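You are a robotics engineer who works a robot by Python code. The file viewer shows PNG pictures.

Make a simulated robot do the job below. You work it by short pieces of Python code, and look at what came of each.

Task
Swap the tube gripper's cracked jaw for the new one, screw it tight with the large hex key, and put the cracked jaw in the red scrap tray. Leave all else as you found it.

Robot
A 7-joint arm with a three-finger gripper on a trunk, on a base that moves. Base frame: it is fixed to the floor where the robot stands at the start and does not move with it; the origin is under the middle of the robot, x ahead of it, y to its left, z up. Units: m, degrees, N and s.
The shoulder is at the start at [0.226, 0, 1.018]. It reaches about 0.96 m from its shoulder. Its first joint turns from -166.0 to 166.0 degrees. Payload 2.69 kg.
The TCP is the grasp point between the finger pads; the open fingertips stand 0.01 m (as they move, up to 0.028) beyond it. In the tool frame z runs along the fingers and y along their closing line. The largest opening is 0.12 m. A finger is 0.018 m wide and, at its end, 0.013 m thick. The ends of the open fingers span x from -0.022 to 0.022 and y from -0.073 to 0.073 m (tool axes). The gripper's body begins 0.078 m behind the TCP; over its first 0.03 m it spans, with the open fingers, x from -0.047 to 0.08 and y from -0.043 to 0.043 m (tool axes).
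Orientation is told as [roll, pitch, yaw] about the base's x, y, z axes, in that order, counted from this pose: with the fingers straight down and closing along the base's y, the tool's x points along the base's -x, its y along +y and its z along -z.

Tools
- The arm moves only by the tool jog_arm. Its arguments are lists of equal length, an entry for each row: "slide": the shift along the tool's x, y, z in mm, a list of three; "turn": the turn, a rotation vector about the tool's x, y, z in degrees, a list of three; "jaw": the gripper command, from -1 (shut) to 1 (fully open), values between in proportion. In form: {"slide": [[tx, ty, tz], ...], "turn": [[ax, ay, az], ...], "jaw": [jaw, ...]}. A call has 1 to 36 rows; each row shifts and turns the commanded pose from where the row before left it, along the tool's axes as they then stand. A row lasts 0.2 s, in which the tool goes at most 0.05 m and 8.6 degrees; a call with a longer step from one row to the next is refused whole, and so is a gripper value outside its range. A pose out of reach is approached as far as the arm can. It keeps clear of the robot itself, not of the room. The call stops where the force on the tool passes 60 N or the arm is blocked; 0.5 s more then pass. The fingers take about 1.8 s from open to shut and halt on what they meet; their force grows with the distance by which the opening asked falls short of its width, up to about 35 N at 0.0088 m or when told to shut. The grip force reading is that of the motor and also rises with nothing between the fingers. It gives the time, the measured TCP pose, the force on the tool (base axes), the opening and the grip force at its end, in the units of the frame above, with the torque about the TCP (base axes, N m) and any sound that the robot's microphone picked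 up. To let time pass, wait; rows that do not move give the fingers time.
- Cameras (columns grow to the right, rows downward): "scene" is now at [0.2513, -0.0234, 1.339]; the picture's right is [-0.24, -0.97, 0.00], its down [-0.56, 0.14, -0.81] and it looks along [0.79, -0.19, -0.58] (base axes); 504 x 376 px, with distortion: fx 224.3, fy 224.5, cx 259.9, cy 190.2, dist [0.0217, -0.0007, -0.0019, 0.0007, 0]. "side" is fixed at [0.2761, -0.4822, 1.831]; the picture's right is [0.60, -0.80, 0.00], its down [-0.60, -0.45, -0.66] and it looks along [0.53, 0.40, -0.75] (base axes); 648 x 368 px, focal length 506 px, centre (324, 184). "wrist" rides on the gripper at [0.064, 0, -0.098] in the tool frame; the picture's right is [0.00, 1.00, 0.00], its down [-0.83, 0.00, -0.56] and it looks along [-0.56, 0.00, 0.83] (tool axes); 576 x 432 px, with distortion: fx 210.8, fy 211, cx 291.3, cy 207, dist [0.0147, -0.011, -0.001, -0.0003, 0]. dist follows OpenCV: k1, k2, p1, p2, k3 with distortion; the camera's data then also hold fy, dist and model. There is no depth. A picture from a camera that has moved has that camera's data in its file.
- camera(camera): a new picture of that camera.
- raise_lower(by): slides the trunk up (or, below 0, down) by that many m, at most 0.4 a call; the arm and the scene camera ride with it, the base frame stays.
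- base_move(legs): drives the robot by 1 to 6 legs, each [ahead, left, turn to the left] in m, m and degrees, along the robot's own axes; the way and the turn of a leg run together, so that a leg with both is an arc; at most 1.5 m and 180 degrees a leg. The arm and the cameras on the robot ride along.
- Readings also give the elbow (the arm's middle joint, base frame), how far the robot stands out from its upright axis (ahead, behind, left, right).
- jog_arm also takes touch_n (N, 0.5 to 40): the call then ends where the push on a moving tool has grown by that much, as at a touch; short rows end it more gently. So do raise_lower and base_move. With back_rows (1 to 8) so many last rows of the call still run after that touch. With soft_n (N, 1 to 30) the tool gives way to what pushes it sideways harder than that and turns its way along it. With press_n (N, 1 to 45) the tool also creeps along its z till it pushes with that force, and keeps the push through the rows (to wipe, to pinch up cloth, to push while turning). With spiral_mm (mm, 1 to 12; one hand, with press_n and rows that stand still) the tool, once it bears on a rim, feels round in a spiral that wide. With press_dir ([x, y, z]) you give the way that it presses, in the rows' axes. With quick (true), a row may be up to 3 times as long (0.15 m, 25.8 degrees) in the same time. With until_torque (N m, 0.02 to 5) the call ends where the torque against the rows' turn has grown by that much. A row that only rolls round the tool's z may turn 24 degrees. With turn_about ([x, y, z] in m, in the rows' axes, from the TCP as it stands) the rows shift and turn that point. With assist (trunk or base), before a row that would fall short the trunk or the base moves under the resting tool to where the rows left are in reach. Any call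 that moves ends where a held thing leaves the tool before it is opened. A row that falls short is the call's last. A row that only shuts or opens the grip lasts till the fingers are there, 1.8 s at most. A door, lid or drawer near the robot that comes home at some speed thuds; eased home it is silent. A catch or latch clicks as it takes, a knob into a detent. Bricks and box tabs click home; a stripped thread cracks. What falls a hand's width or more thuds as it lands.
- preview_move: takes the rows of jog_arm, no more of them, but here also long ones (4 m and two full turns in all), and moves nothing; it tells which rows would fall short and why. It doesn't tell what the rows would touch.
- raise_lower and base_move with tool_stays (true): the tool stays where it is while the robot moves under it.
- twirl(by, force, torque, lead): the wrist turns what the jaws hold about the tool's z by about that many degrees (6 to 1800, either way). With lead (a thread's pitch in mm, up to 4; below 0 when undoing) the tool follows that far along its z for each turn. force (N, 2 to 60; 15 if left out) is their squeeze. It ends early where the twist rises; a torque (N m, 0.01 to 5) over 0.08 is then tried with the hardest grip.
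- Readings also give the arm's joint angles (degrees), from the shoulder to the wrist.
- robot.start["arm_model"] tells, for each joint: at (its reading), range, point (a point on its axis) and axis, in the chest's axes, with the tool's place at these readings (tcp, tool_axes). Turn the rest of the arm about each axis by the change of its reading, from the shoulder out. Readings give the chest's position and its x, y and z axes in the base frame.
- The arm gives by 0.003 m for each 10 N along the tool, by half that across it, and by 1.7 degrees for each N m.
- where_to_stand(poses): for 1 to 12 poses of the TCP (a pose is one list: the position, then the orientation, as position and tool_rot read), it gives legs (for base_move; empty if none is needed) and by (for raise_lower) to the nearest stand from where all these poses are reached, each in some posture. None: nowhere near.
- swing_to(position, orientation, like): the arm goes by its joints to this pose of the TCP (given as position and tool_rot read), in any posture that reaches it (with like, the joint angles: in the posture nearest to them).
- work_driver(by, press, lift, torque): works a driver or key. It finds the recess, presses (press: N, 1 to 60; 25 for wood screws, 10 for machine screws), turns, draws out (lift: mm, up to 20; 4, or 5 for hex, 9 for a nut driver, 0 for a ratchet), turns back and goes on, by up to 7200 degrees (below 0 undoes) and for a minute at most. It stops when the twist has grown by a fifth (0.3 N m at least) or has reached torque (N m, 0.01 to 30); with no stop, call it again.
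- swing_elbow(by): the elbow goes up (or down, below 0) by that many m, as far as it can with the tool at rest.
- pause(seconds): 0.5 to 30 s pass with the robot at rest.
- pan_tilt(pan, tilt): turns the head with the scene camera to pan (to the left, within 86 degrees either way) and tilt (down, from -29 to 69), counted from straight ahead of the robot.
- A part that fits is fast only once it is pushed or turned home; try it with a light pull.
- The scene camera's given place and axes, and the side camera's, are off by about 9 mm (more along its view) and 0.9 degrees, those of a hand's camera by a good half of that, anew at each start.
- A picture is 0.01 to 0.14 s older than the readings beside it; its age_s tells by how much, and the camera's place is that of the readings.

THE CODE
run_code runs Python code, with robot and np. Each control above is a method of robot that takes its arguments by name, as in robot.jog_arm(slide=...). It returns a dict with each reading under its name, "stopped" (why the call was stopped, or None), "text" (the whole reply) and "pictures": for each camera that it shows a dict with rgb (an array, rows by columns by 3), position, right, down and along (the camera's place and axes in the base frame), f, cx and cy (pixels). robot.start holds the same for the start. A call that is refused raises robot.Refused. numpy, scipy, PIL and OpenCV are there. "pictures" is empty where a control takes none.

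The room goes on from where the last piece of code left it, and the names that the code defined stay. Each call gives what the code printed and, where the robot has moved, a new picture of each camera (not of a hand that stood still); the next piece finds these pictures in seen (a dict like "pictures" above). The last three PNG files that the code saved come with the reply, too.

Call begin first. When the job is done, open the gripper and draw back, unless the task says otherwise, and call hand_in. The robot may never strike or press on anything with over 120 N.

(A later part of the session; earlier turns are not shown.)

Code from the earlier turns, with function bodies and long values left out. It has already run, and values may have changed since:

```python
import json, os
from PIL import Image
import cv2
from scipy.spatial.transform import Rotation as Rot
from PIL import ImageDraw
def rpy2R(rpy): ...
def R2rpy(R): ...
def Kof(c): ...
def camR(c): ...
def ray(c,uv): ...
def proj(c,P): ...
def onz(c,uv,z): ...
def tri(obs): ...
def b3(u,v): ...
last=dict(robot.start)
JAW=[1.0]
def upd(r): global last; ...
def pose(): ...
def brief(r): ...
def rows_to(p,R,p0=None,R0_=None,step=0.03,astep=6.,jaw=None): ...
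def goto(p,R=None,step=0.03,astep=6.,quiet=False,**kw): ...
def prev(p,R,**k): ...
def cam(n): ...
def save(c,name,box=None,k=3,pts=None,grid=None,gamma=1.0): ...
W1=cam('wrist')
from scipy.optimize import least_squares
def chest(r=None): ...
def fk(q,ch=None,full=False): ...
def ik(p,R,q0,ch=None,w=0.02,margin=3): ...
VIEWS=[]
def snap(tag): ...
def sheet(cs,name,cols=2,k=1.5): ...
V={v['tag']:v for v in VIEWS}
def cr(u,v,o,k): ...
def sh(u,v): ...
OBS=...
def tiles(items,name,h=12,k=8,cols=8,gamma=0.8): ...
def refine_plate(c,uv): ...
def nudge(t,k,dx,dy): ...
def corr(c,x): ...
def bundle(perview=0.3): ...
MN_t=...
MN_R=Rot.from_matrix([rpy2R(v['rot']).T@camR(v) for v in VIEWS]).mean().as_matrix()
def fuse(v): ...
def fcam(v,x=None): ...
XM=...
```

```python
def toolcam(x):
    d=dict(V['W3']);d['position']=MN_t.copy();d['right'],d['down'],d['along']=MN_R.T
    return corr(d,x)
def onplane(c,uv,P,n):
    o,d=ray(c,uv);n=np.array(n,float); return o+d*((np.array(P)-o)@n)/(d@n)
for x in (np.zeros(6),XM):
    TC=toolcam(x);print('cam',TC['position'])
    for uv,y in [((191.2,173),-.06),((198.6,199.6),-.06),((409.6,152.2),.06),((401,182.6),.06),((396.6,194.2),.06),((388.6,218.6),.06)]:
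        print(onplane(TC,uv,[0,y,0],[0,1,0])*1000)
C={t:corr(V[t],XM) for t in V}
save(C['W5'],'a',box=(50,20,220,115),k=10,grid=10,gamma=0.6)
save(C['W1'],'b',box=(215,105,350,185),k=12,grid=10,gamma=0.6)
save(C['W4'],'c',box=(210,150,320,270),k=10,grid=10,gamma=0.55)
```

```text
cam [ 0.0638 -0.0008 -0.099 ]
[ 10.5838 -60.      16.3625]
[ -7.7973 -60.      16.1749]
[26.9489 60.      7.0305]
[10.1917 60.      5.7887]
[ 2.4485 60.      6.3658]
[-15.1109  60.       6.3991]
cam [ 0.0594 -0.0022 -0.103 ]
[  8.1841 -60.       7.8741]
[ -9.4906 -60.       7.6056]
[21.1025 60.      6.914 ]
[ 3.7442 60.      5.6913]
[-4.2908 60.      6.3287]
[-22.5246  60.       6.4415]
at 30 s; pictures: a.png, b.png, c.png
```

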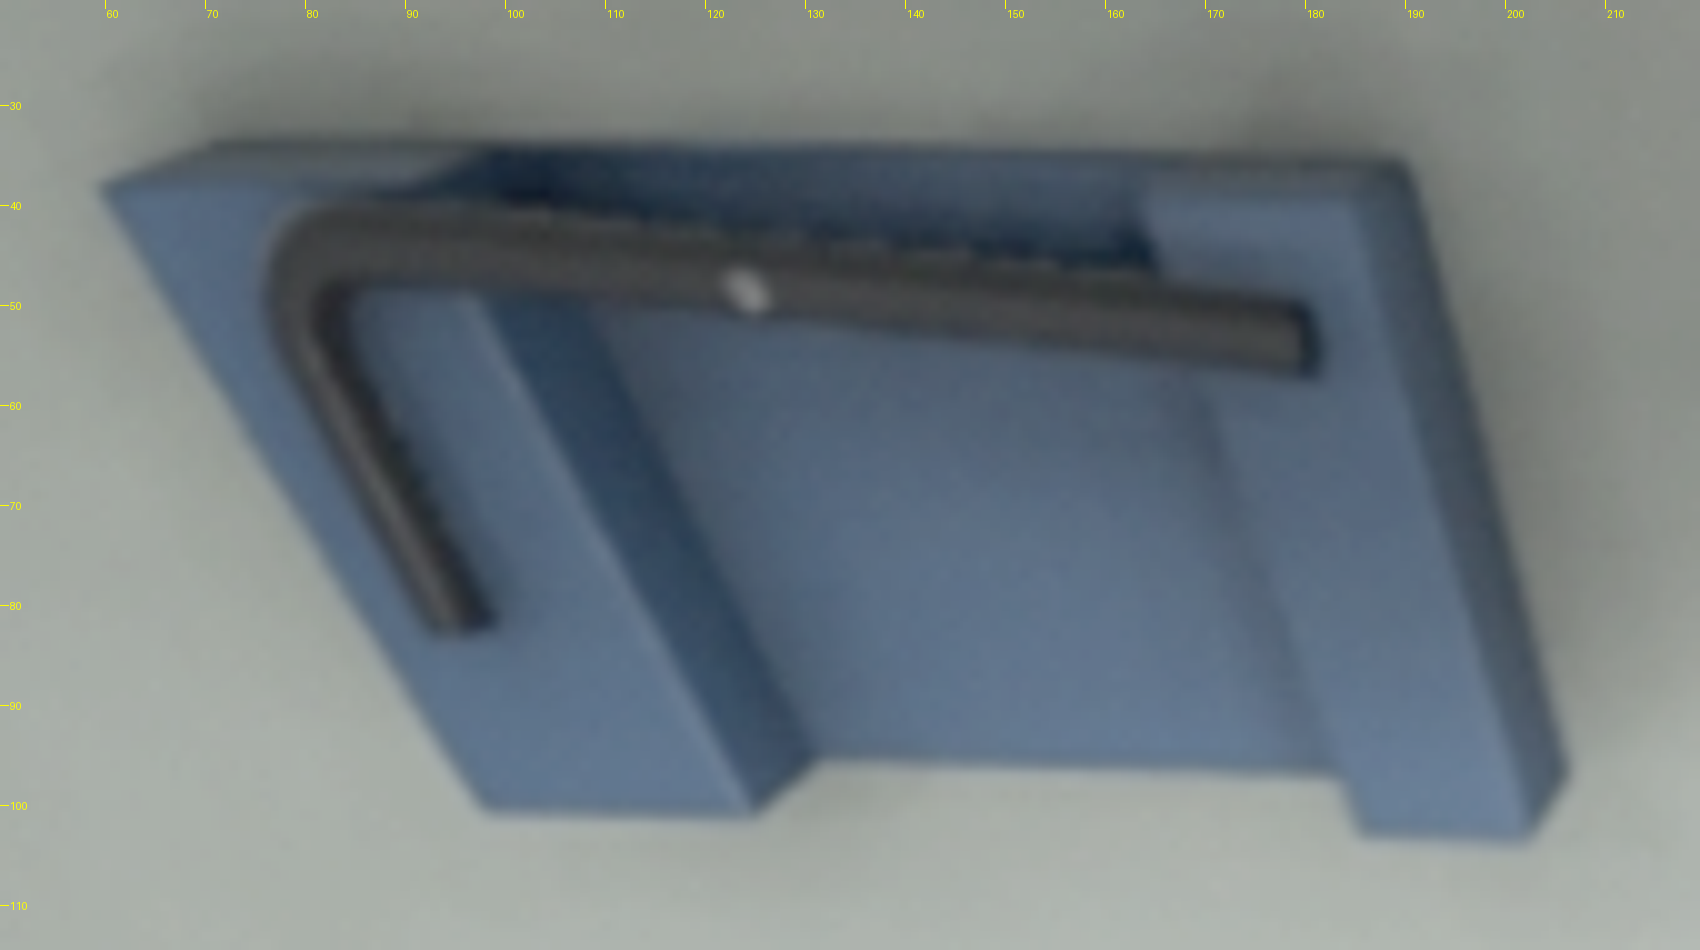

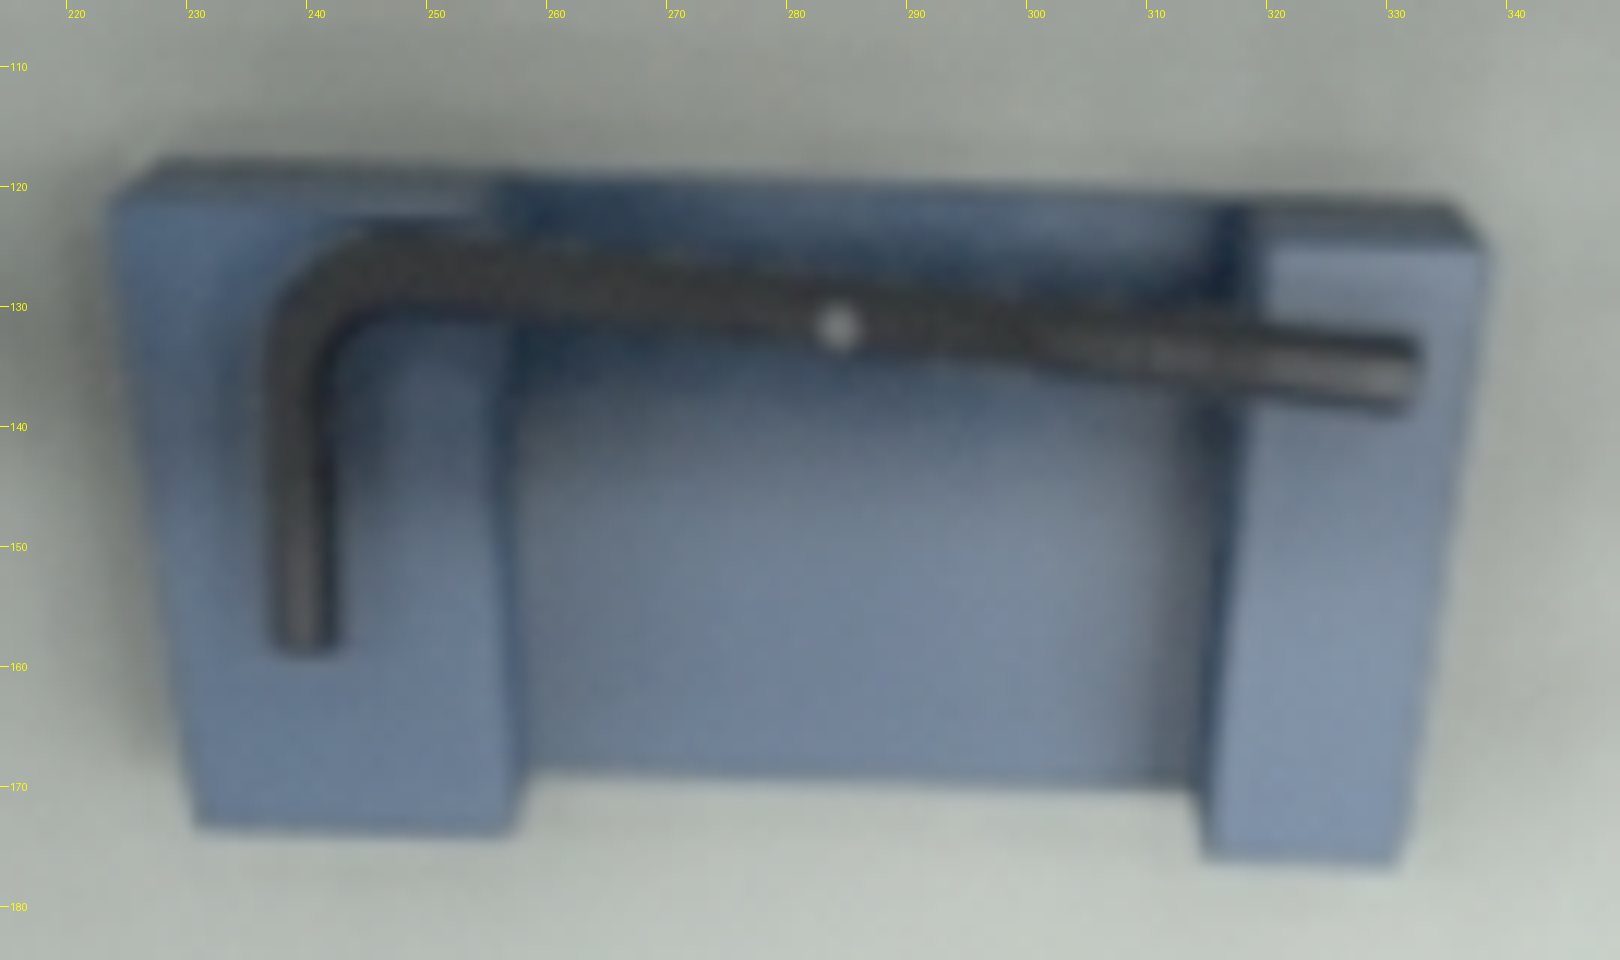

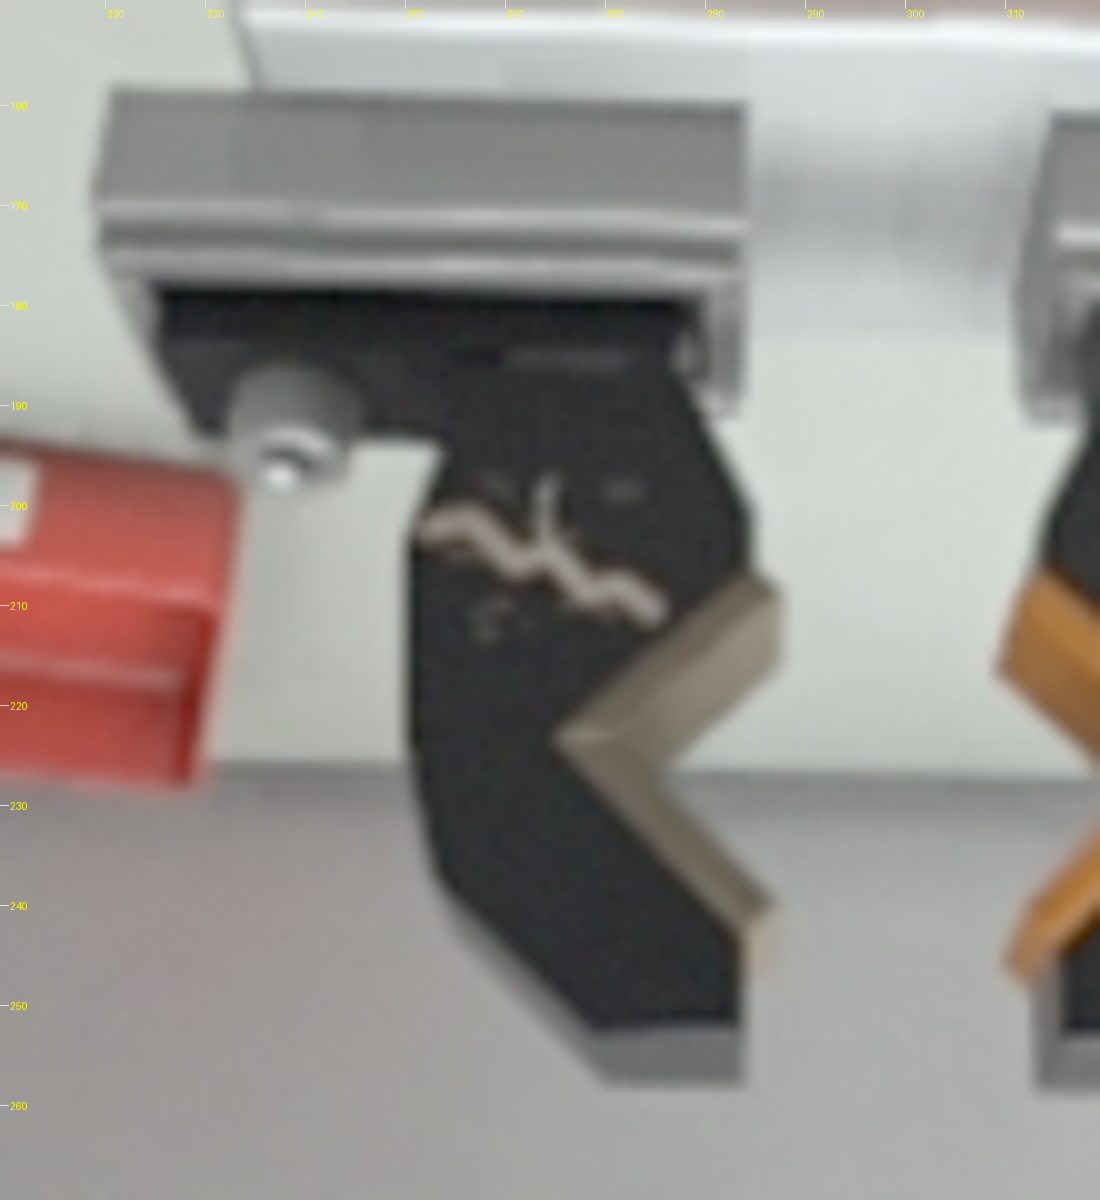

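```python
FING=[((191.2,173),.009,-.06),((198.6,199.6),-.009,-.06),((409.6,152.2),.022,.06),((401,182.6),.004,.06),((396.6,194.2),-.004,.06),((388.6,218.6),-.022,.06)]
def bundle(perview=0.35):
    names=sorted({k for t in OBS for k in OBS[t]});ts=list(OBS)
    P0=np.array([tri([(V[t],OBS[t][k]) for t in OBS if k in OBS[t]])[0] for k in names])
    def f(x,show=False):
        zf=x[-1];x=x[:-1]
        res=[x[:3]/5,x[3:6]/0.6,[(zf-8.5)/1.5]];P=x[6:6+3*len(names)].reshape(-1,3)/1000;E=x[6+3*len(names):].reshape(-1,6)
        TC=toolcam(x[:6]);e=np.array([proj(TC,[a,b,zf/1000])[0]-uv for uv,a,b in FING]);res.append(e.ravel()/0.7)
        if show: print('fing',e.ravel().round(2),zf)
        for i,t in enumerate(ts):
            c=corr(corr(V[t],x[:6]),E[i]*np.array([1,1,1,.2,.2,.2])*perview);res.append(E[i])
            e=np.array([proj(c,P[names.index(k)])[0]-uv for k,uv in OBS[t].items()])
            res.append(e.ravel()/0.25)
        return np.concatenate(res)
    s=least_squares(f,np.r_[np.zeros(6),P0.ravel()*1000,np.zeros(6*len(ts)),8])
    f(s.x,True);cov=np.linalg.inv(s.jac.T@s.jac)
    print('mount',s.x[:6],'sd',np.sqrt(np.diag(cov))[:6],'cost',2*s.cost)
    E=s.x[6+3*len(names):-1].reshape(-1,6)
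    CC={t:corr(corr(V[t],s.x[:6]),E[i]*np.array([1,1,1,.2,.2,.2])*perview) for i,t in enumerate(ts)}
    return s.x[:6],dict(zip(names,s.x[6:6+3*len(names)].reshape(-1,3)/1000)),CC
XM,PTS,C=bundle();print(PTS);TC=toolcam(XM)
d=PTS['C']-PTS['A']+PTS['D']-PTS['B'];d2=PTS['B']-PTS['A']+PTS['D']-PTS['C']
print(np.degrees(np.arctan2(d[1],d[0])),np.degrees(np.arctan2(d2[1],d2[0]))-90)
TH=6.2
RB=Rot.from_euler('z',TH,degrees=True).as_matrix();EX,EY,EZ=RB.T
SR=PTS['SR'].copy()
def L(P): return (RB.T@(np.array(P)-SR)*1000).round(1)   # bench-local mm from screw top
def G(x,y,z): return SR+RB@np.array([x,y,z],float)/1000
for k in PTS: print(k,L(PTS[k]))
a=lambda u,v:cr(u,v,(50,20),10); b=lambda u,v:cr(u,v,(215,105),12); c_=lambda u,v:cr(u,v,(210,150),10)
HP={}
for n,p,q in [('top near right',(100,187),(106,198)),('top far right',(482,810),(194,828)),('blockR far inner',(758,819),(518,837)),('floor far R',(818,760),(530,768)),('blockL far inner',(1358,837),(1203,860)),('top far left',(1532,843),(1400,869)),('top near left',(1352,200),(1490,243)),('bottom near left',(1407,160),(1452,204)),('bottom near right',(212,143),(160,158)),('key tip',(1305,340),(1416,377)),('key short tip',(462,628),(305,655))]:
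    P,e=tri([(C['W5'],a(*p)),(C['W1'],b(*q))]);HP[n]=P;print(n,P,L(P),e)
print('jaw outline at near face')
for n,p in [('top in',(742,1027)),('top out',(592,1033)),('back hi',(432,875)),('back lo',(408,540)),('front lo',(755,525)),('foot end top',(158,340)),('V',(555,740)),('pad lo',(780,600)),('pad hi',(778,910)),('foot front',(700,303))]:
    print(n,L(onplane(C['W4'],c_(*p),G(-10,0,0),EX)))
for n,p in [('top in',(742,1086)),('top out',(603,1086)),('foot end top',(197,437)),('foot/upright',(443,445))]:
    print('far',n,L(onplane(C['W4'],c_(*p),G(10,0,0),EX)))
for n,p in [('carr bl',(112,90)),('carr br',(747,102)),('carr tl',(92,200)),('carr tr',(747,218))]:
    print(n,L(onplane(C['W4'],c_(*p),G(-17,0,0),EX)))
```

```text
fing [-0.4   0.12 -0.06  0.51  0.64 -0.48 -0.71 -0.4  -0.22 -0.02 -0.06 -0.35] 7.306709468099362
mount [-1.699   5.1179 -0.9357 -0.0779 -0.2951 -0.1284] sd [0.3166 0.6281 0.8027 0.0993 0.094  0.1082] cost 25.216637735617095
{'A': array([ 0.6772, -0.197 ,  0.863 ]), 'B': array([ 0.6632, -0.0716,  0.8631]), 'C': array([ 0.8022, -0.1832,  0.8631]), 'D': array([ 0.7882, -0.0581,  0.8633]), 'K': array([ 0.6551, -0.3452,  0.8754]), 'SL': array([ 0.727 , -0.0628,  0.9697]), 'SR': array([ 0.74  , -0.1911,  0.9707])}
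6.2373943913815815 6.36461126218785
A [ -63.     1.  -107.7]
B [ -63.4  127.1 -107.6]
C [  62.8    1.2 -107.6]
D [  62.4  127.  -107.3]
K [-101.  -144.   -95.3]
SL [  1.  129.   -0.9]
SR [0. 0. 0.]
top near right [ 0.6558 -0.4047  0.8679] [-106.7 -203.2 -102.8] [0.0002, 0.0002]
top far right [ 0.7105 -0.3989  0.8677] [ -51.7 -203.3 -103. ] [0.0, 0.0]
blockR far inner [ 0.7068 -0.369   0.8686] [ -52.2 -173.2 -102.1] [0.0002, 0.0002]
floor far R [ 0.7067 -0.3698  0.8537] [ -52.4 -174.  -116.9] [0.0002, 0.0002]
blockL far inner [ 0.6998 -0.3057  0.8685] [ -52.3 -109.6 -102.2] [0.0001, 0.0001]
top far left [ 0.6981 -0.2874  0.8683] [ -52.1  -91.1 -102.3] [0.0001, 0.0001]
top near left [ 0.6432 -0.2937  0.8673] [-107.3  -91.5 -103.4] [0.0001, 0.0001]
bottom near left [ 0.6435 -0.2939  0.8511] [-107.   -91.8 -119.6] [0.0001, 0.0001]
bottom near right [ 0.6554 -0.404   0.8536] [-107.  -202.4 -117.1] [0.0001, 0.0001]
key tip [ 0.653  -0.2982  0.8728] [-98.  -97.  -97.8] [0.0, 0.0]
key short tip [ 0.6898 -0.3879  0.8721] [ -71.1 -190.1  -98.6] [0.0004, 0.0004]
jaw outline at near face
top in [-10.   49.6  62.7]
top out [-10.   36.2  63.5]
back hi [-10.   20.7  49.1]
back lo [-10.   15.2  14.5]
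front lo [-10.   49.6  11.9]
foot end top [-10.  -12.6  -8. ]
V [-10.   31.1  35.5]
pad lo [-10.   52.3  20.2]
pad hi [-10.   52.6  51.8]
foot front [-10.   43.3 -14.3]
far top in [10.  49.6 63.6]
far top out [10.  36.  63.8]
far foot end top [ 10.  -13.2  -7.9]
far foot/upright [10.  14.2 -7.6]
carr bl [-17.  -19.5 -34.5]
carr br [-17.   47.7 -35.4]
carr tl [-17.  -19.4 -20.3]
carr tr [-17.   48.1 -20.3]
at 30 s; pictures: none, as the robot has not moved
```

```python
def grip(w=None,j=None,n=1,quiet=False):
    if j is None: j=w/0.06-1
    JAW[0]=float(np.clip(j,-1,1))
    r=upd(robot.jog_arm(slide=[[0,0,0]]*n,turn=[[0,0,0]]*n,jaw=[JAW[0]]*n))
    if not quiet: brief(r)
    return r
r=goto([0.78,-0.30,1.08],[0,0,150],quiet=True)
r=goto([0.76,-0.36,1.00],[0,0,96])
FV={}
for w in (0.04,0.02,0.006,0.0):
    grip(w,n=3); FV[w]=cam('wrist')
im=Image.new('RGB',(1760,1500))
for i,w in enumerate(FV):
    save(FV[w],'t',box=(180,130,400,317),k=4,grid=20,gamma=0.7); im.paste(Image.open('t.png'),((i%2)*880,(i//2)*750))
im.save('a.png'); os.remove('t.png')
save(cam('scene'),'b',box=(240,40,380,210),k=6,grid=20)
```

```text
t 33.7 pos [0.7609, -0.36, 1.0005] rot [0.2, -0.1, 95.8] F [-0.3, 0.0, -0.7] T [-0.02, 0.05, 0.01] w 0.12 g 0.0 q [-18.4, 109.4, 80.8, 74.9, 73.2, 103.6, 24.1] stopped None
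   | joints allow a turn about the tool's z of: [150.0, -200.0]
t 35.4 pos [0.7609, -0.3598, 1.0004] rot [0.2, -0.1, 95.8] F [-0.1, 0.1, 0.6] T [-0.01, -0.04, -0.02] w 0.0396 g 0.2 q [-18.5, 109.4, 80.8, 74.9, 73.2, 103.6, 24.1] stopped None
   | mean force: [-0.06, 0.01, 0.16]
   | joints allow a turn about the tool's z of: [150.0, -200.0]
t 36.6 pos [0.7609, -0.3598, 1.0004] rot [0.2, -0.1, 95.8] F [-0.5, 0.3, -0.2] T [0.01, 0.0, 0.01] w 0.0197 g 0.0 q [-18.5, 109.4, 80.8, 74.9, 73.2, 103.6, 24.1] stopped None
   | mean force: [-0.06, -0.16, 0.19]
   | joints allow a turn about the tool's z of: [150.0, -200.0]
t 37.6 pos [0.7609, -0.3598, 1.0004] rot [0.2, -0.1, 95.8] F [-0.1, 1.0, 0.1] T [0.0, -0.01, 0.01] w 0.0053 g 0.1 q [-18.5, 109.4, 80.8, 74.9, 73.2, 103.6, 24.1] stopped None
   | mean force: [0.01, -0.11, -0.12]
   | joints allow a turn about the tool's z of: [150.0, -200.0]
t 38.6 pos [0.7609, -0.3598, 1.0004] rot [0.2, -0.1, 95.8] F [-1.1, -0.3, 0.3] T [-0.02, 0.0, 0.03] w 0.0002 g 26.1 q [-18.5, 109.4, 80.8, 74.9, 73.2, 103.6, 24.1] stopped None
   | mean force: [0.04, -0.01, 0.11]
   | joints allow a turn about the tool's z of: [150.0, -200.0]
at 39 s; pictures: scene, wrist, side, a.png, b.png
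```

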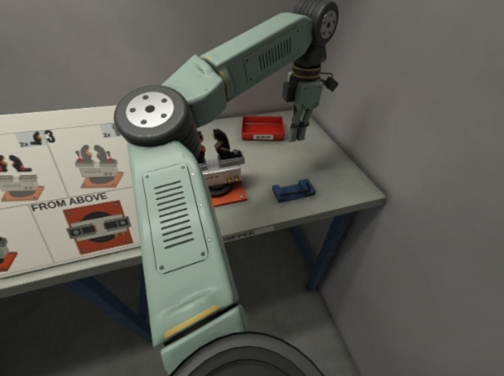

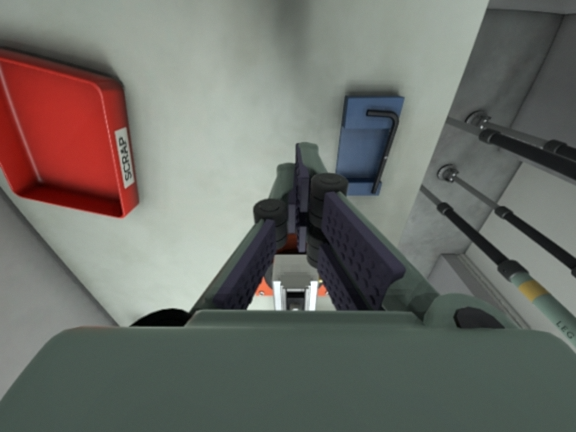

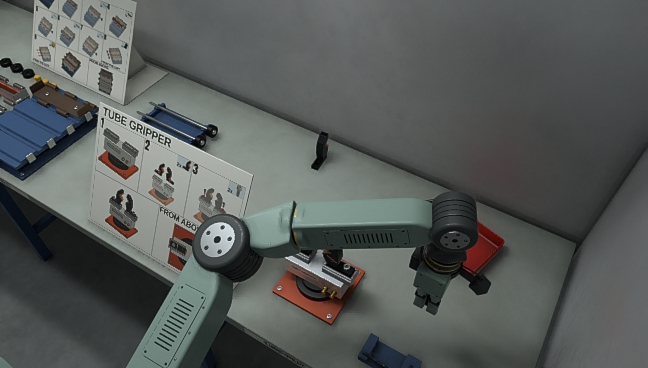

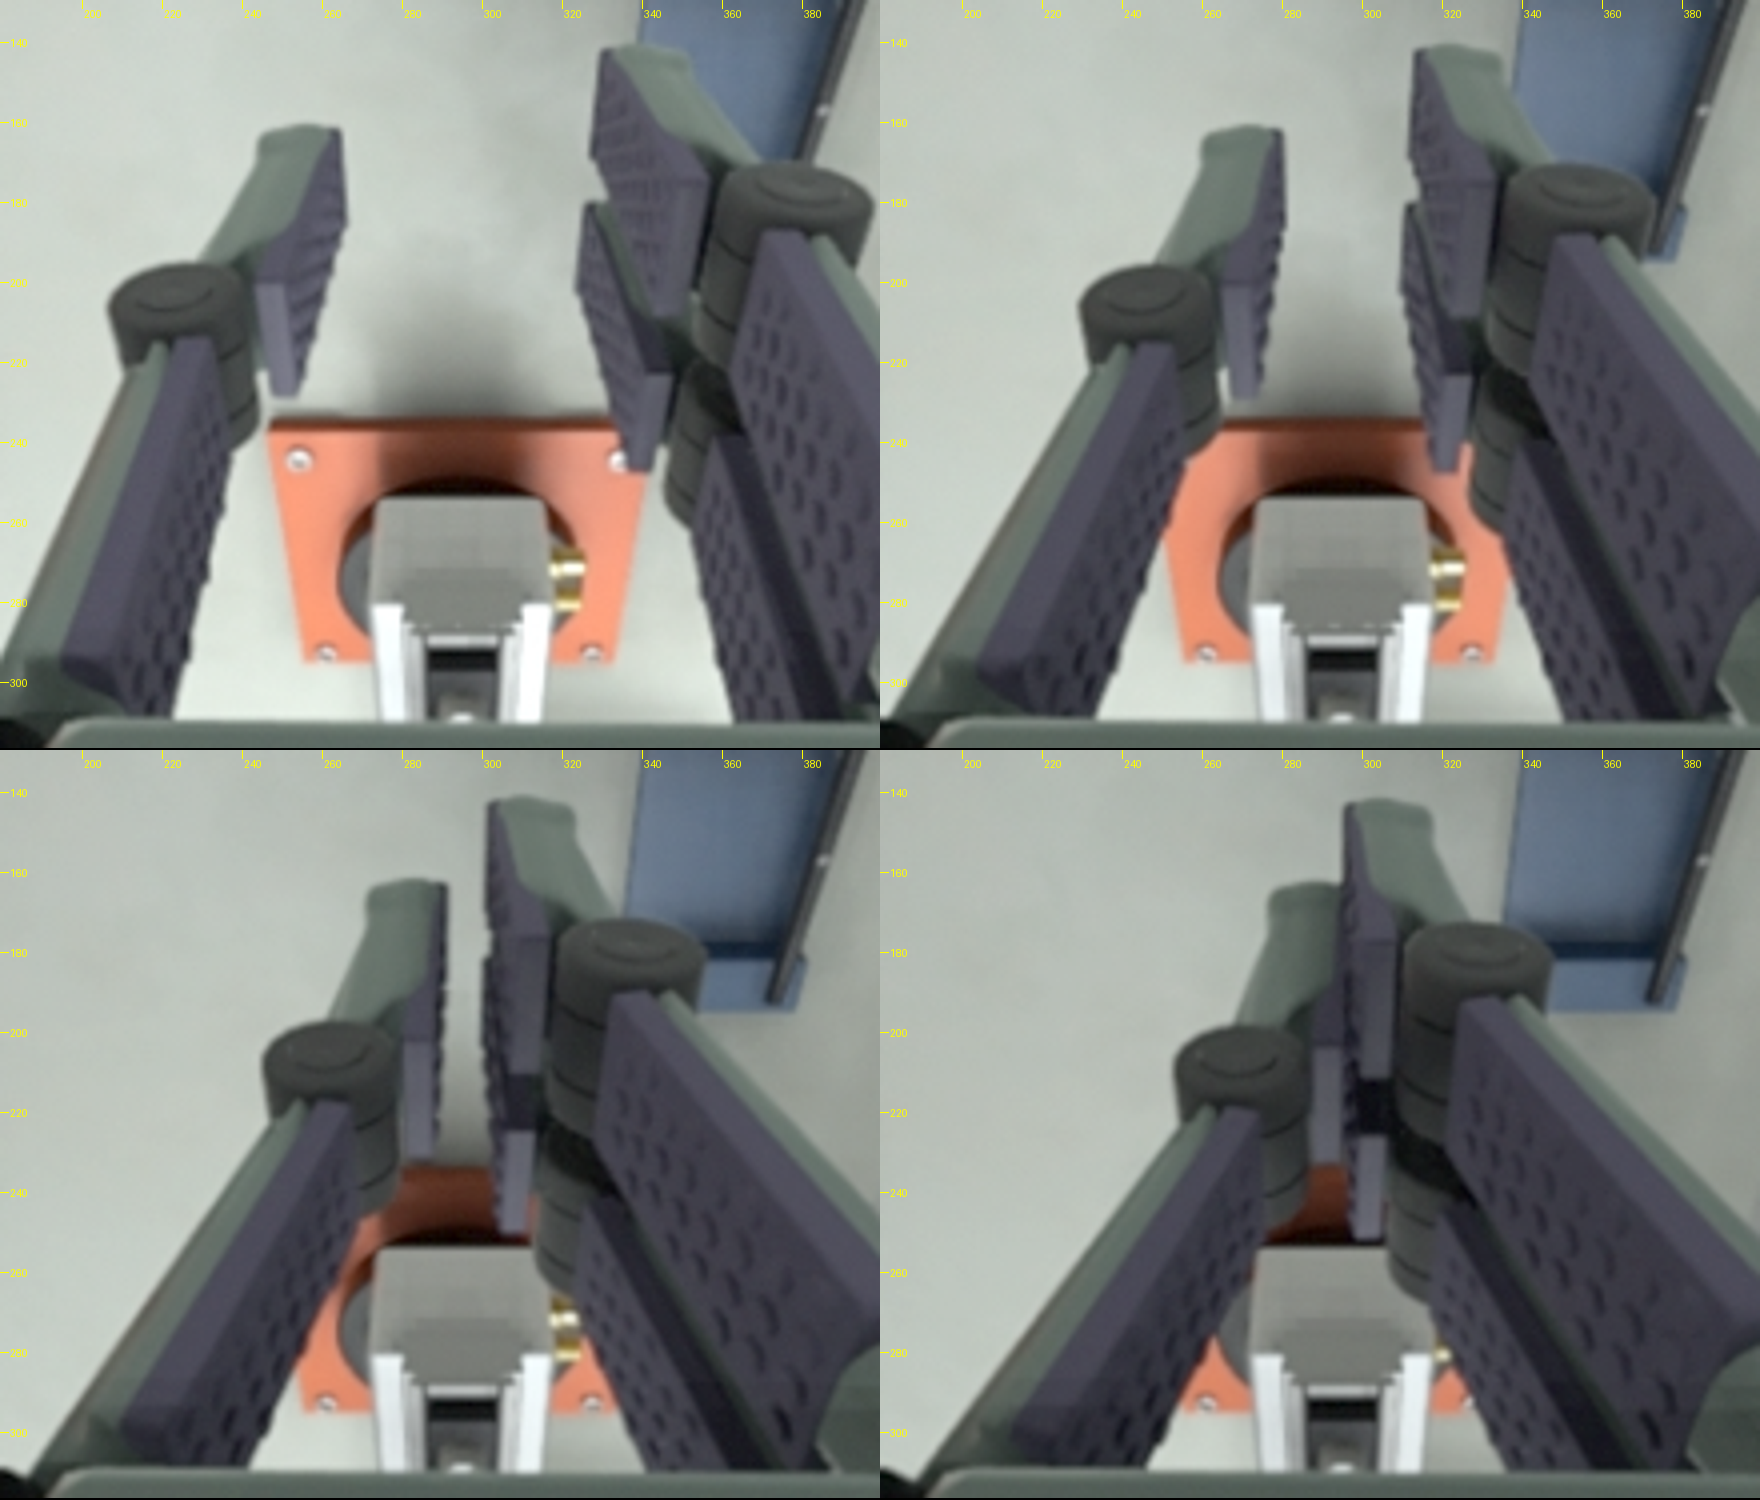

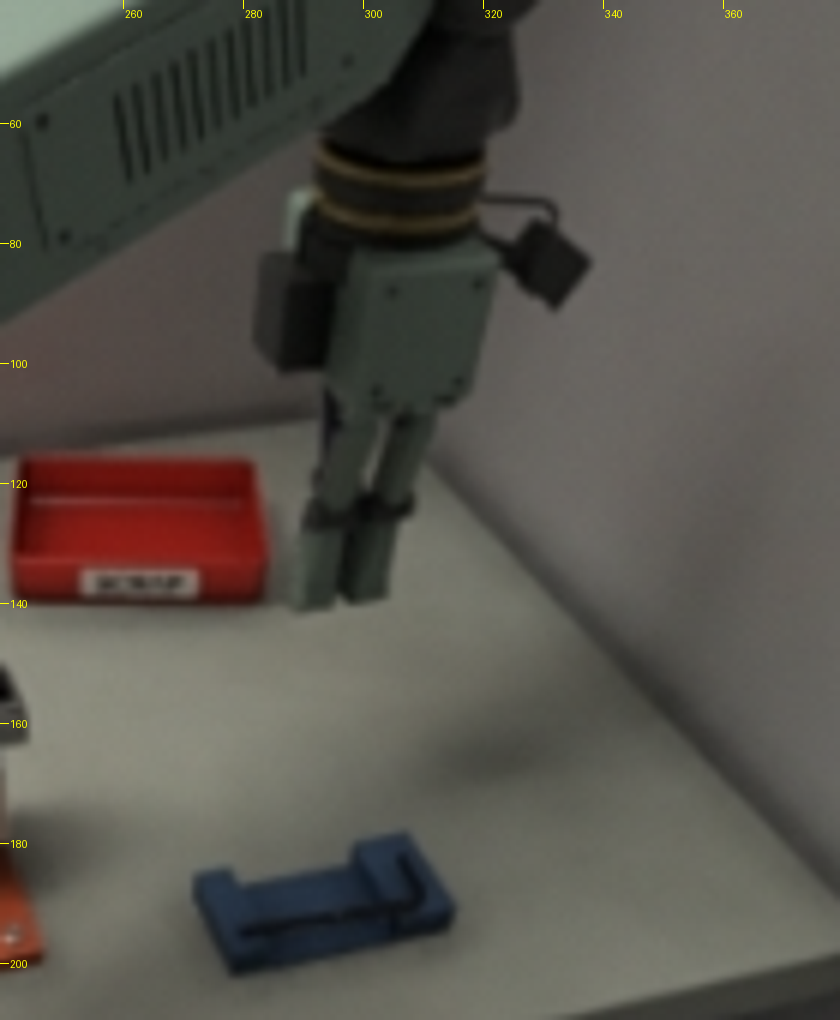

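```python
f4=lambda u,v:cr(u%880,v%750,(180,130),4)
for n,uv,x in [('40 thumb tip',(340,130),.009),('40 thumb tip2',(348,222),-.009),('40 thumb rear',(283,283),.009),('40 thumb rear2',(298,397),-.009),('40 fing tip',(600,50),.022),('40 fing rear',(677,182),.022),('40 thumb outer',(260,140),.009),
  ('20 thumb tip',(1283,130),.009),('20 thumb rear',(1254,285),.009),('20 fing tip',(1413,50),.022),('20 fing rear',(1455,182),.022),('20 fing outer',(1502,58),.022),('20 knuckle',(1580,183),.024),('20 knuckle out',(1652,205),.024),('20 th knuckle',(1143,295),.011),('20 th knuckle out',(1079,308),.011),
  ('6 thumb tip',(447,885),.009),('6 fing tip',(487,803),.022),('6 fing rear',(505,938),.022)]:
    print(n,(onplane(TC,f4(*uv),[x,0,0],[1,0,0])*1000).round(1))
grip(0.05,n=2,quiet=True)
kc=G(-100.5,-141,0)
r=goto([kc[0],kc[1],0.925],[0,0,TH+90-3])
K1=fcam(snap('K1'),XM); save(K1,'a',box=(200,60,400,260),k=6,grid=20,gamma=0.7)
```

```text
40 thumb tip [  9.  -20.1  24.4]
40 thumb tip2 [ -9.  -20.3  27.4]
40 thumb rear [  9.  -21.5 -21.3]
40 thumb rear2 [ -9.  -21.7 -19.8]
40 fing tip [22.  19.7 23.8]
40 fing rear [ 22.   21.2 -21.7]
40 thumb outer [  9.  -32.   20.2]
20 thumb tip [  9.  -10.1  24.6]
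20 thumb rear [  9.  -11.1 -21.6]
20 fing tip [22.   9.7 23.7]
20 fing rear [ 22.   10.5 -21.8]
20 fing outer [22.  22.3 20. ]
20 knuckle [ 24.   22.1 -26.2]
20 knuckle out [ 24.   27.8 -30.9]
20 th knuckle [ 11.  -22.5 -26.9]
20 th knuckle out [ 11.  -28.7 -29.5]
6 thumb tip [ 9.  -3.1 22.6]
6 fing tip [22.   2.8 22.1]
6 fing rear [ 22.    3.1 -23.3]
t 41.5 pos [0.6537, -0.3434, 0.923] rot [-0.3, 0.3, 93.4] F [0.5, -0.5, 0.5] T [-0.02, -0.01, 0.02] w 0.05 g 0.1 q [-31.0, 104.8, 79.8, 106.1, 73.2, 95.1, 9.4] stopped None
   | joints allow a turn about the tool's z of: [160.0, -190.0]
at 41 s; pictures: scene, wrist, side, a.png
```

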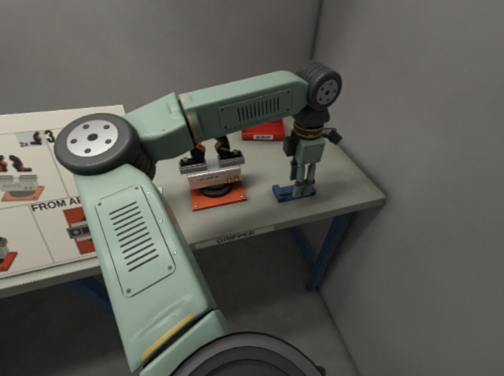

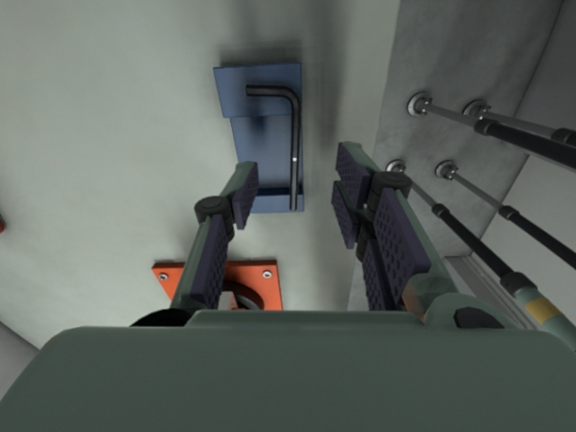

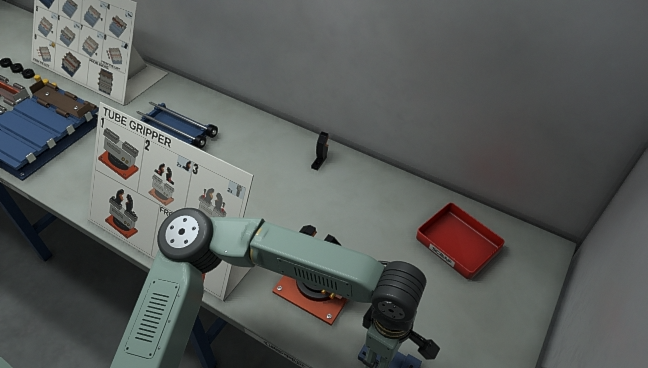

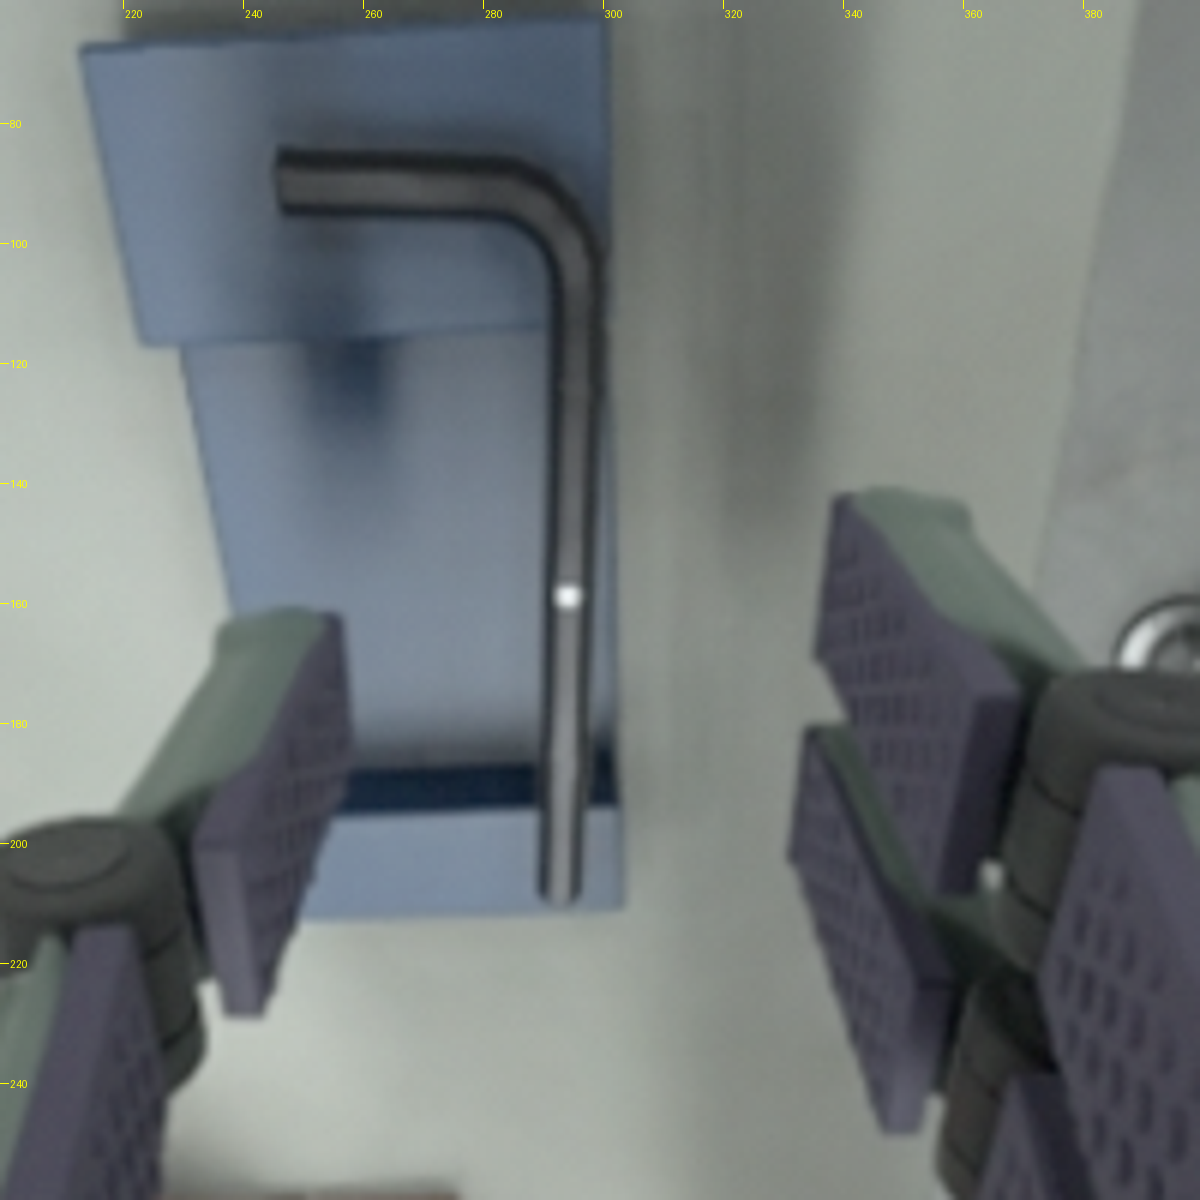

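```python
k6=lambda u,v:cr(u,v,(200,60),6)
zk=0.8715
P={n:onz(K1,k6(*uv),zk) for n,uv in dict(tip=(559,897),mid=(568,596),b=(576,300),s0=(470,184),stip=(278,182),wl=(553,350),wr=(602,350)).items()}
for n in P: print(n,P[n],L(P[n]))
d=P['tip']-P['b'];kyaw=np.degrees(np.arctan2(d[1],d[0]));print(kyaw)
KEY0=dict(P);KEY0['yaw']=kyaw
u=d/np.linalg.norm(d)
gp=P['tip']-u*0.0445
print(gp,L(gp))
def fp(tag='x'):
    c=fcam(snap(tag),XM);VIEWS.pop();return c
grip(0.03,n=2,quiet=True)
r=goto([gp[0],gp[1],0.905],[0,0,kyaw],step=0.01)
r=goto([gp[0],gp[1],0.888],[0,0,kyaw],step=0.004,touch_n=4)
K2=fp(); print(K2['tp'],R2rpy(K2['tR'])); save(K2,'a',box=(200,50,400,250),k=6,grid=20,gamma=0.7)
```

```text
tip [ 0.6535 -0.298   0.8715] [-97.5 -96.9 -99.2]
mid [ 0.6554 -0.3445  0.8715] [-100.6 -143.3  -99.2]
b [ 0.657  -0.379   0.8715] [-102.8 -177.8  -99.2]
s0 [ 0.6692 -0.3896  0.8715] [ -91.8 -189.7  -99.2]
stip [ 0.6898 -0.3885  0.8715] [ -71.2 -190.7  -99.2]
wl [ 0.6592 -0.3736  0.8715] [-100.  -172.7  -99.2]
wr [ 0.6536 -0.374   0.8715] [-105.6 -172.4  -99.2]
92.45761022889425
[ 0.6554 -0.3425  0.8715] [-100.4 -141.3  -99.2]
t 43.3 pos [0.6569, -0.3424, 0.9057] rot [0.3, 0.0, 92.6] F [-0.3, -0.5, -0.5] T [0.02, 0.03, 0.02] w 0.03 g 0.0 q [-30.9, 103.4, 81.5, 106.2, 74.4, 94.3, 10.5] stopped None
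   | joints allow a turn about the tool's z of: [160.0, -190.0]
t 45.0 pos [0.6547, -0.3416, 0.8885] rot [-0.2, 0.2, 92.1] F [0.2, 1.1, 0.8] T [0.0, 0.01, -0.02] w 0.03 g 0.1 q [-31.3, 102.3, 83.0, 108.0, 76.3, 92.6, 10.2] stopped None
   | joints allow a turn about the tool's z of: [160.0, -190.0]
[ 0.6544 -0.3417  0.8884] [-0.1932  0.1219 92.0902]
at 45 s; pictures: scene, wrist, side, a.png
```

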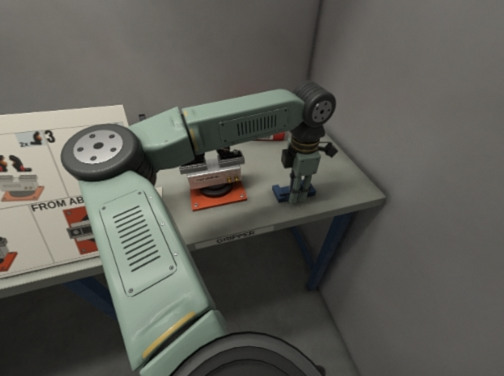

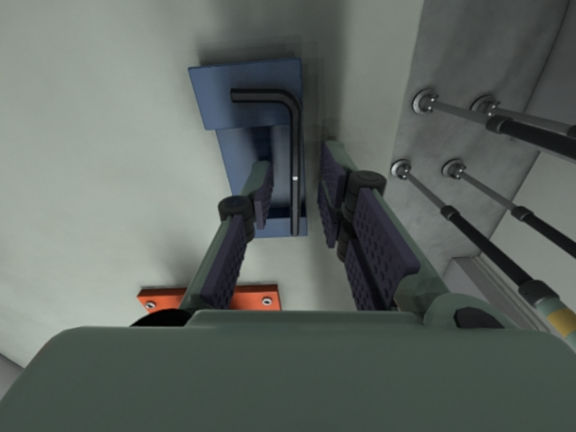

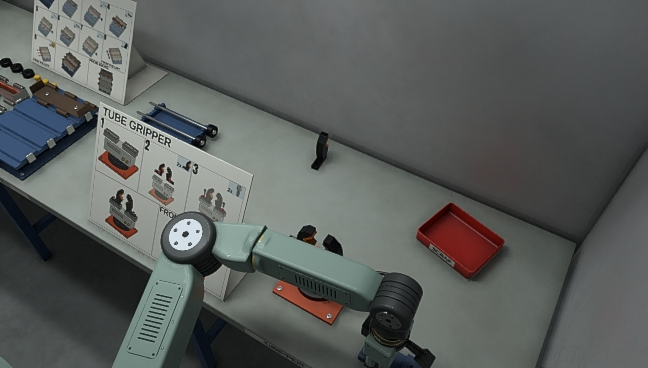

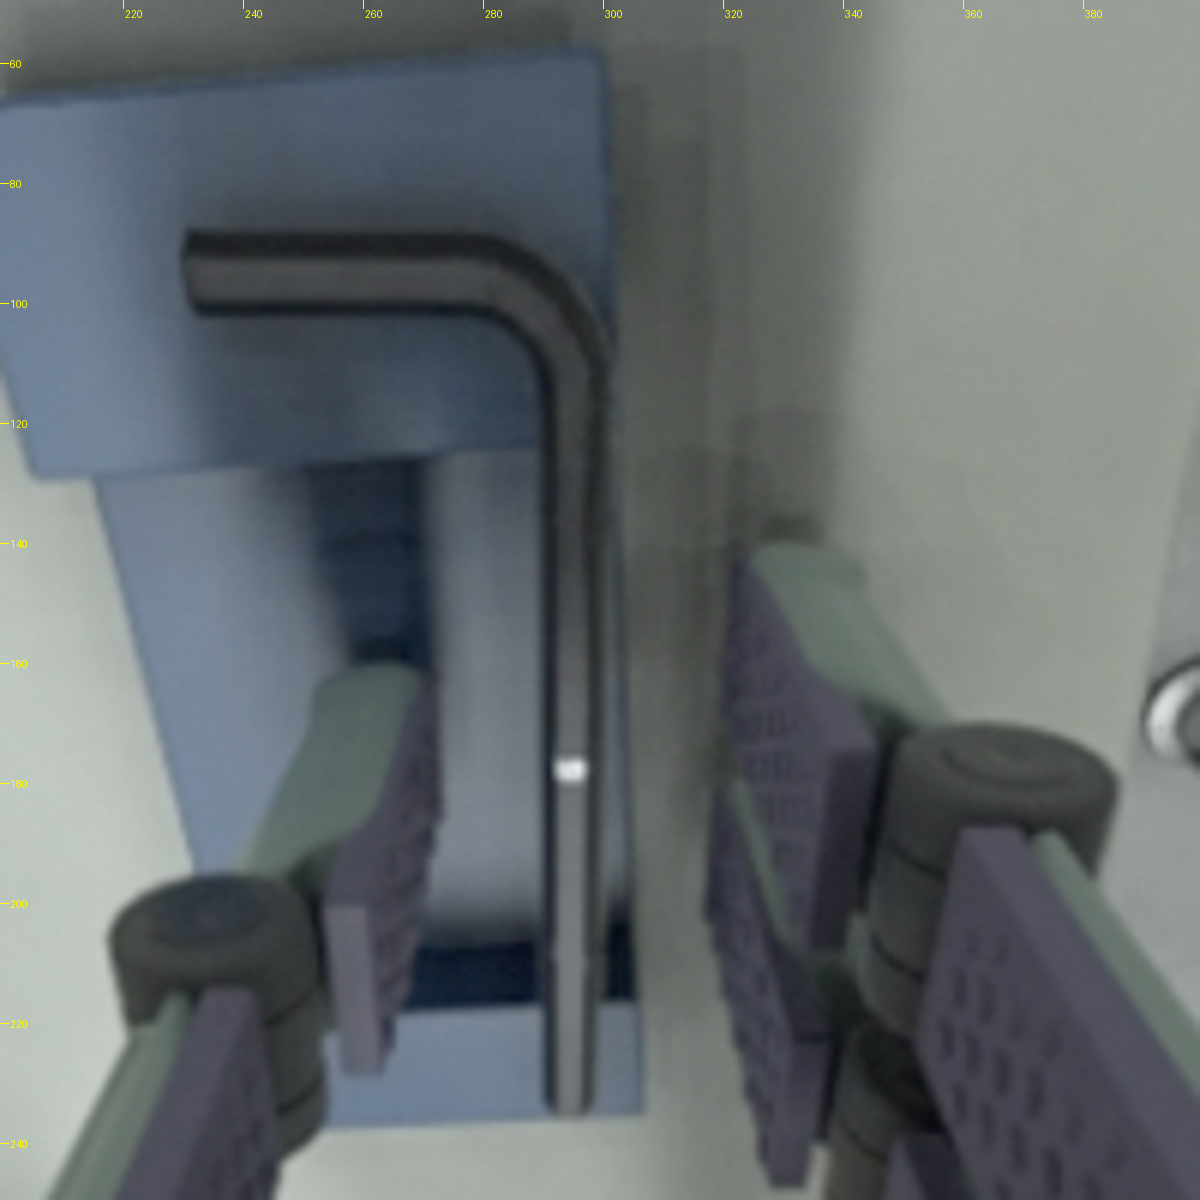

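```python
def pose():
    p2,R2=fk(last['joint angles'],chest());R1=rpy2R(last['tool_rot'])
    return (np.array(last['position'])+p2)/2,Rot.from_matrix([R1,R2]).mean(weights=[.5,1]).as_matrix()
def rel(d,n=None,rot=None,about=None,quiet=False,**kw):
    # d: world shift in mm; rot: world rotvec deg; about: tool-frame point (m)
    p,R=pose();d=np.array(d,float)
    rv=np.zeros(3) if rot is None else R.T@np.array(rot,float)
    if n is None: n=int(max(1,np.ceil(np.linalg.norm(d)/15),np.ceil(np.linalg.norm(rv)/4)))
    sl=[];Rc=R.copy()
    for i in range(n):
        sl.append((Rc.T@d/n).tolist());Rc=Rc@Rot.from_rotvec(rv/n,degrees=True).as_matrix()
    if about is not None: kw['turn_about']=list(map(float,about))
    r=upd(robot.jog_arm(slide=sl,turn=[(rv/n).tolist()]*n,jaw=[JAW[0]]*n,**kw))
    if not quiet or r['stopped']: brief(r)
    return r
rel([0,0,-1.5])
grip(0.012,n=2,quiet=True)
grip(j=-1,n=4)
K3=fp(); GRASP0=(K3['tp'],K3['tR']);print(K3['tp'],R2rpy(K3['tR']))
rel([0,0,15],n=5)
rel([0,0,60])
K4=fp(); save(K4,'a',box=(200,50,400,250),k=6,grid=20,gamma=0.7)
```

```text
t 45.5 pos [0.6546, -0.343, 0.8887] rot [-0.2, 0.2, 92.1] F [0.0, 0.8, -0.2] T [0.05, 0.0, 0.02] w 0.03 g 0.0 q [-31.2, 102.3, 83.1, 107.9, 76.4, 92.5, 10.0] stopped None
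   | joints allow a turn about the tool's z of: [160.0, -190.0]
t 48.5 pos [0.6546, -0.3429, 0.8886] rot [-0.2, 0.2, 92.1] F [-0.4, -0.5, -0.1] T [-0.01, 0.04, 0.0] w 0.0071 g 34.8 q [-31.2, 102.3, 83.1, 107.9, 76.4, 92.5, 10.0] stopped None
   | mean force: [-0.01, -0.05, -0.21]
   | joints allow a turn about the tool's z of: [160.0, -190.0]
[ 0.6545 -0.3433  0.8879] [-0.2368  0.1533 92.1585]
t 49.9 pos [0.6545, -0.3429, 0.903] rot [-0.2, 0.2, 92.1] F [-0.1, -0.4, 0.3] T [-0.02, -0.04, -0.03] w 0.0071 g 33.7 q [-31.2, 103.3, 81.7, 107.3, 75.0, 93.6, 10.2] stopped None
   | joints allow a turn about the tool's z of: [160.0, -190.0]
t 51.1 pos [0.6535, -0.343, 0.9638] rot [-0.2, 0.2, 92.1] F [0.6, 0.0, -0.3] T [0.01, -0.03, -0.01] w 0.0071 g 34.5 q [-30.7, 107.6, 76.6, 103.3, 69.7, 98.2, 11.7] stopped None
   | joints allow a turn about the tool's z of: [160.0, -190.0]
at 51 s; pictures: scene, wrist, side, a.png
```

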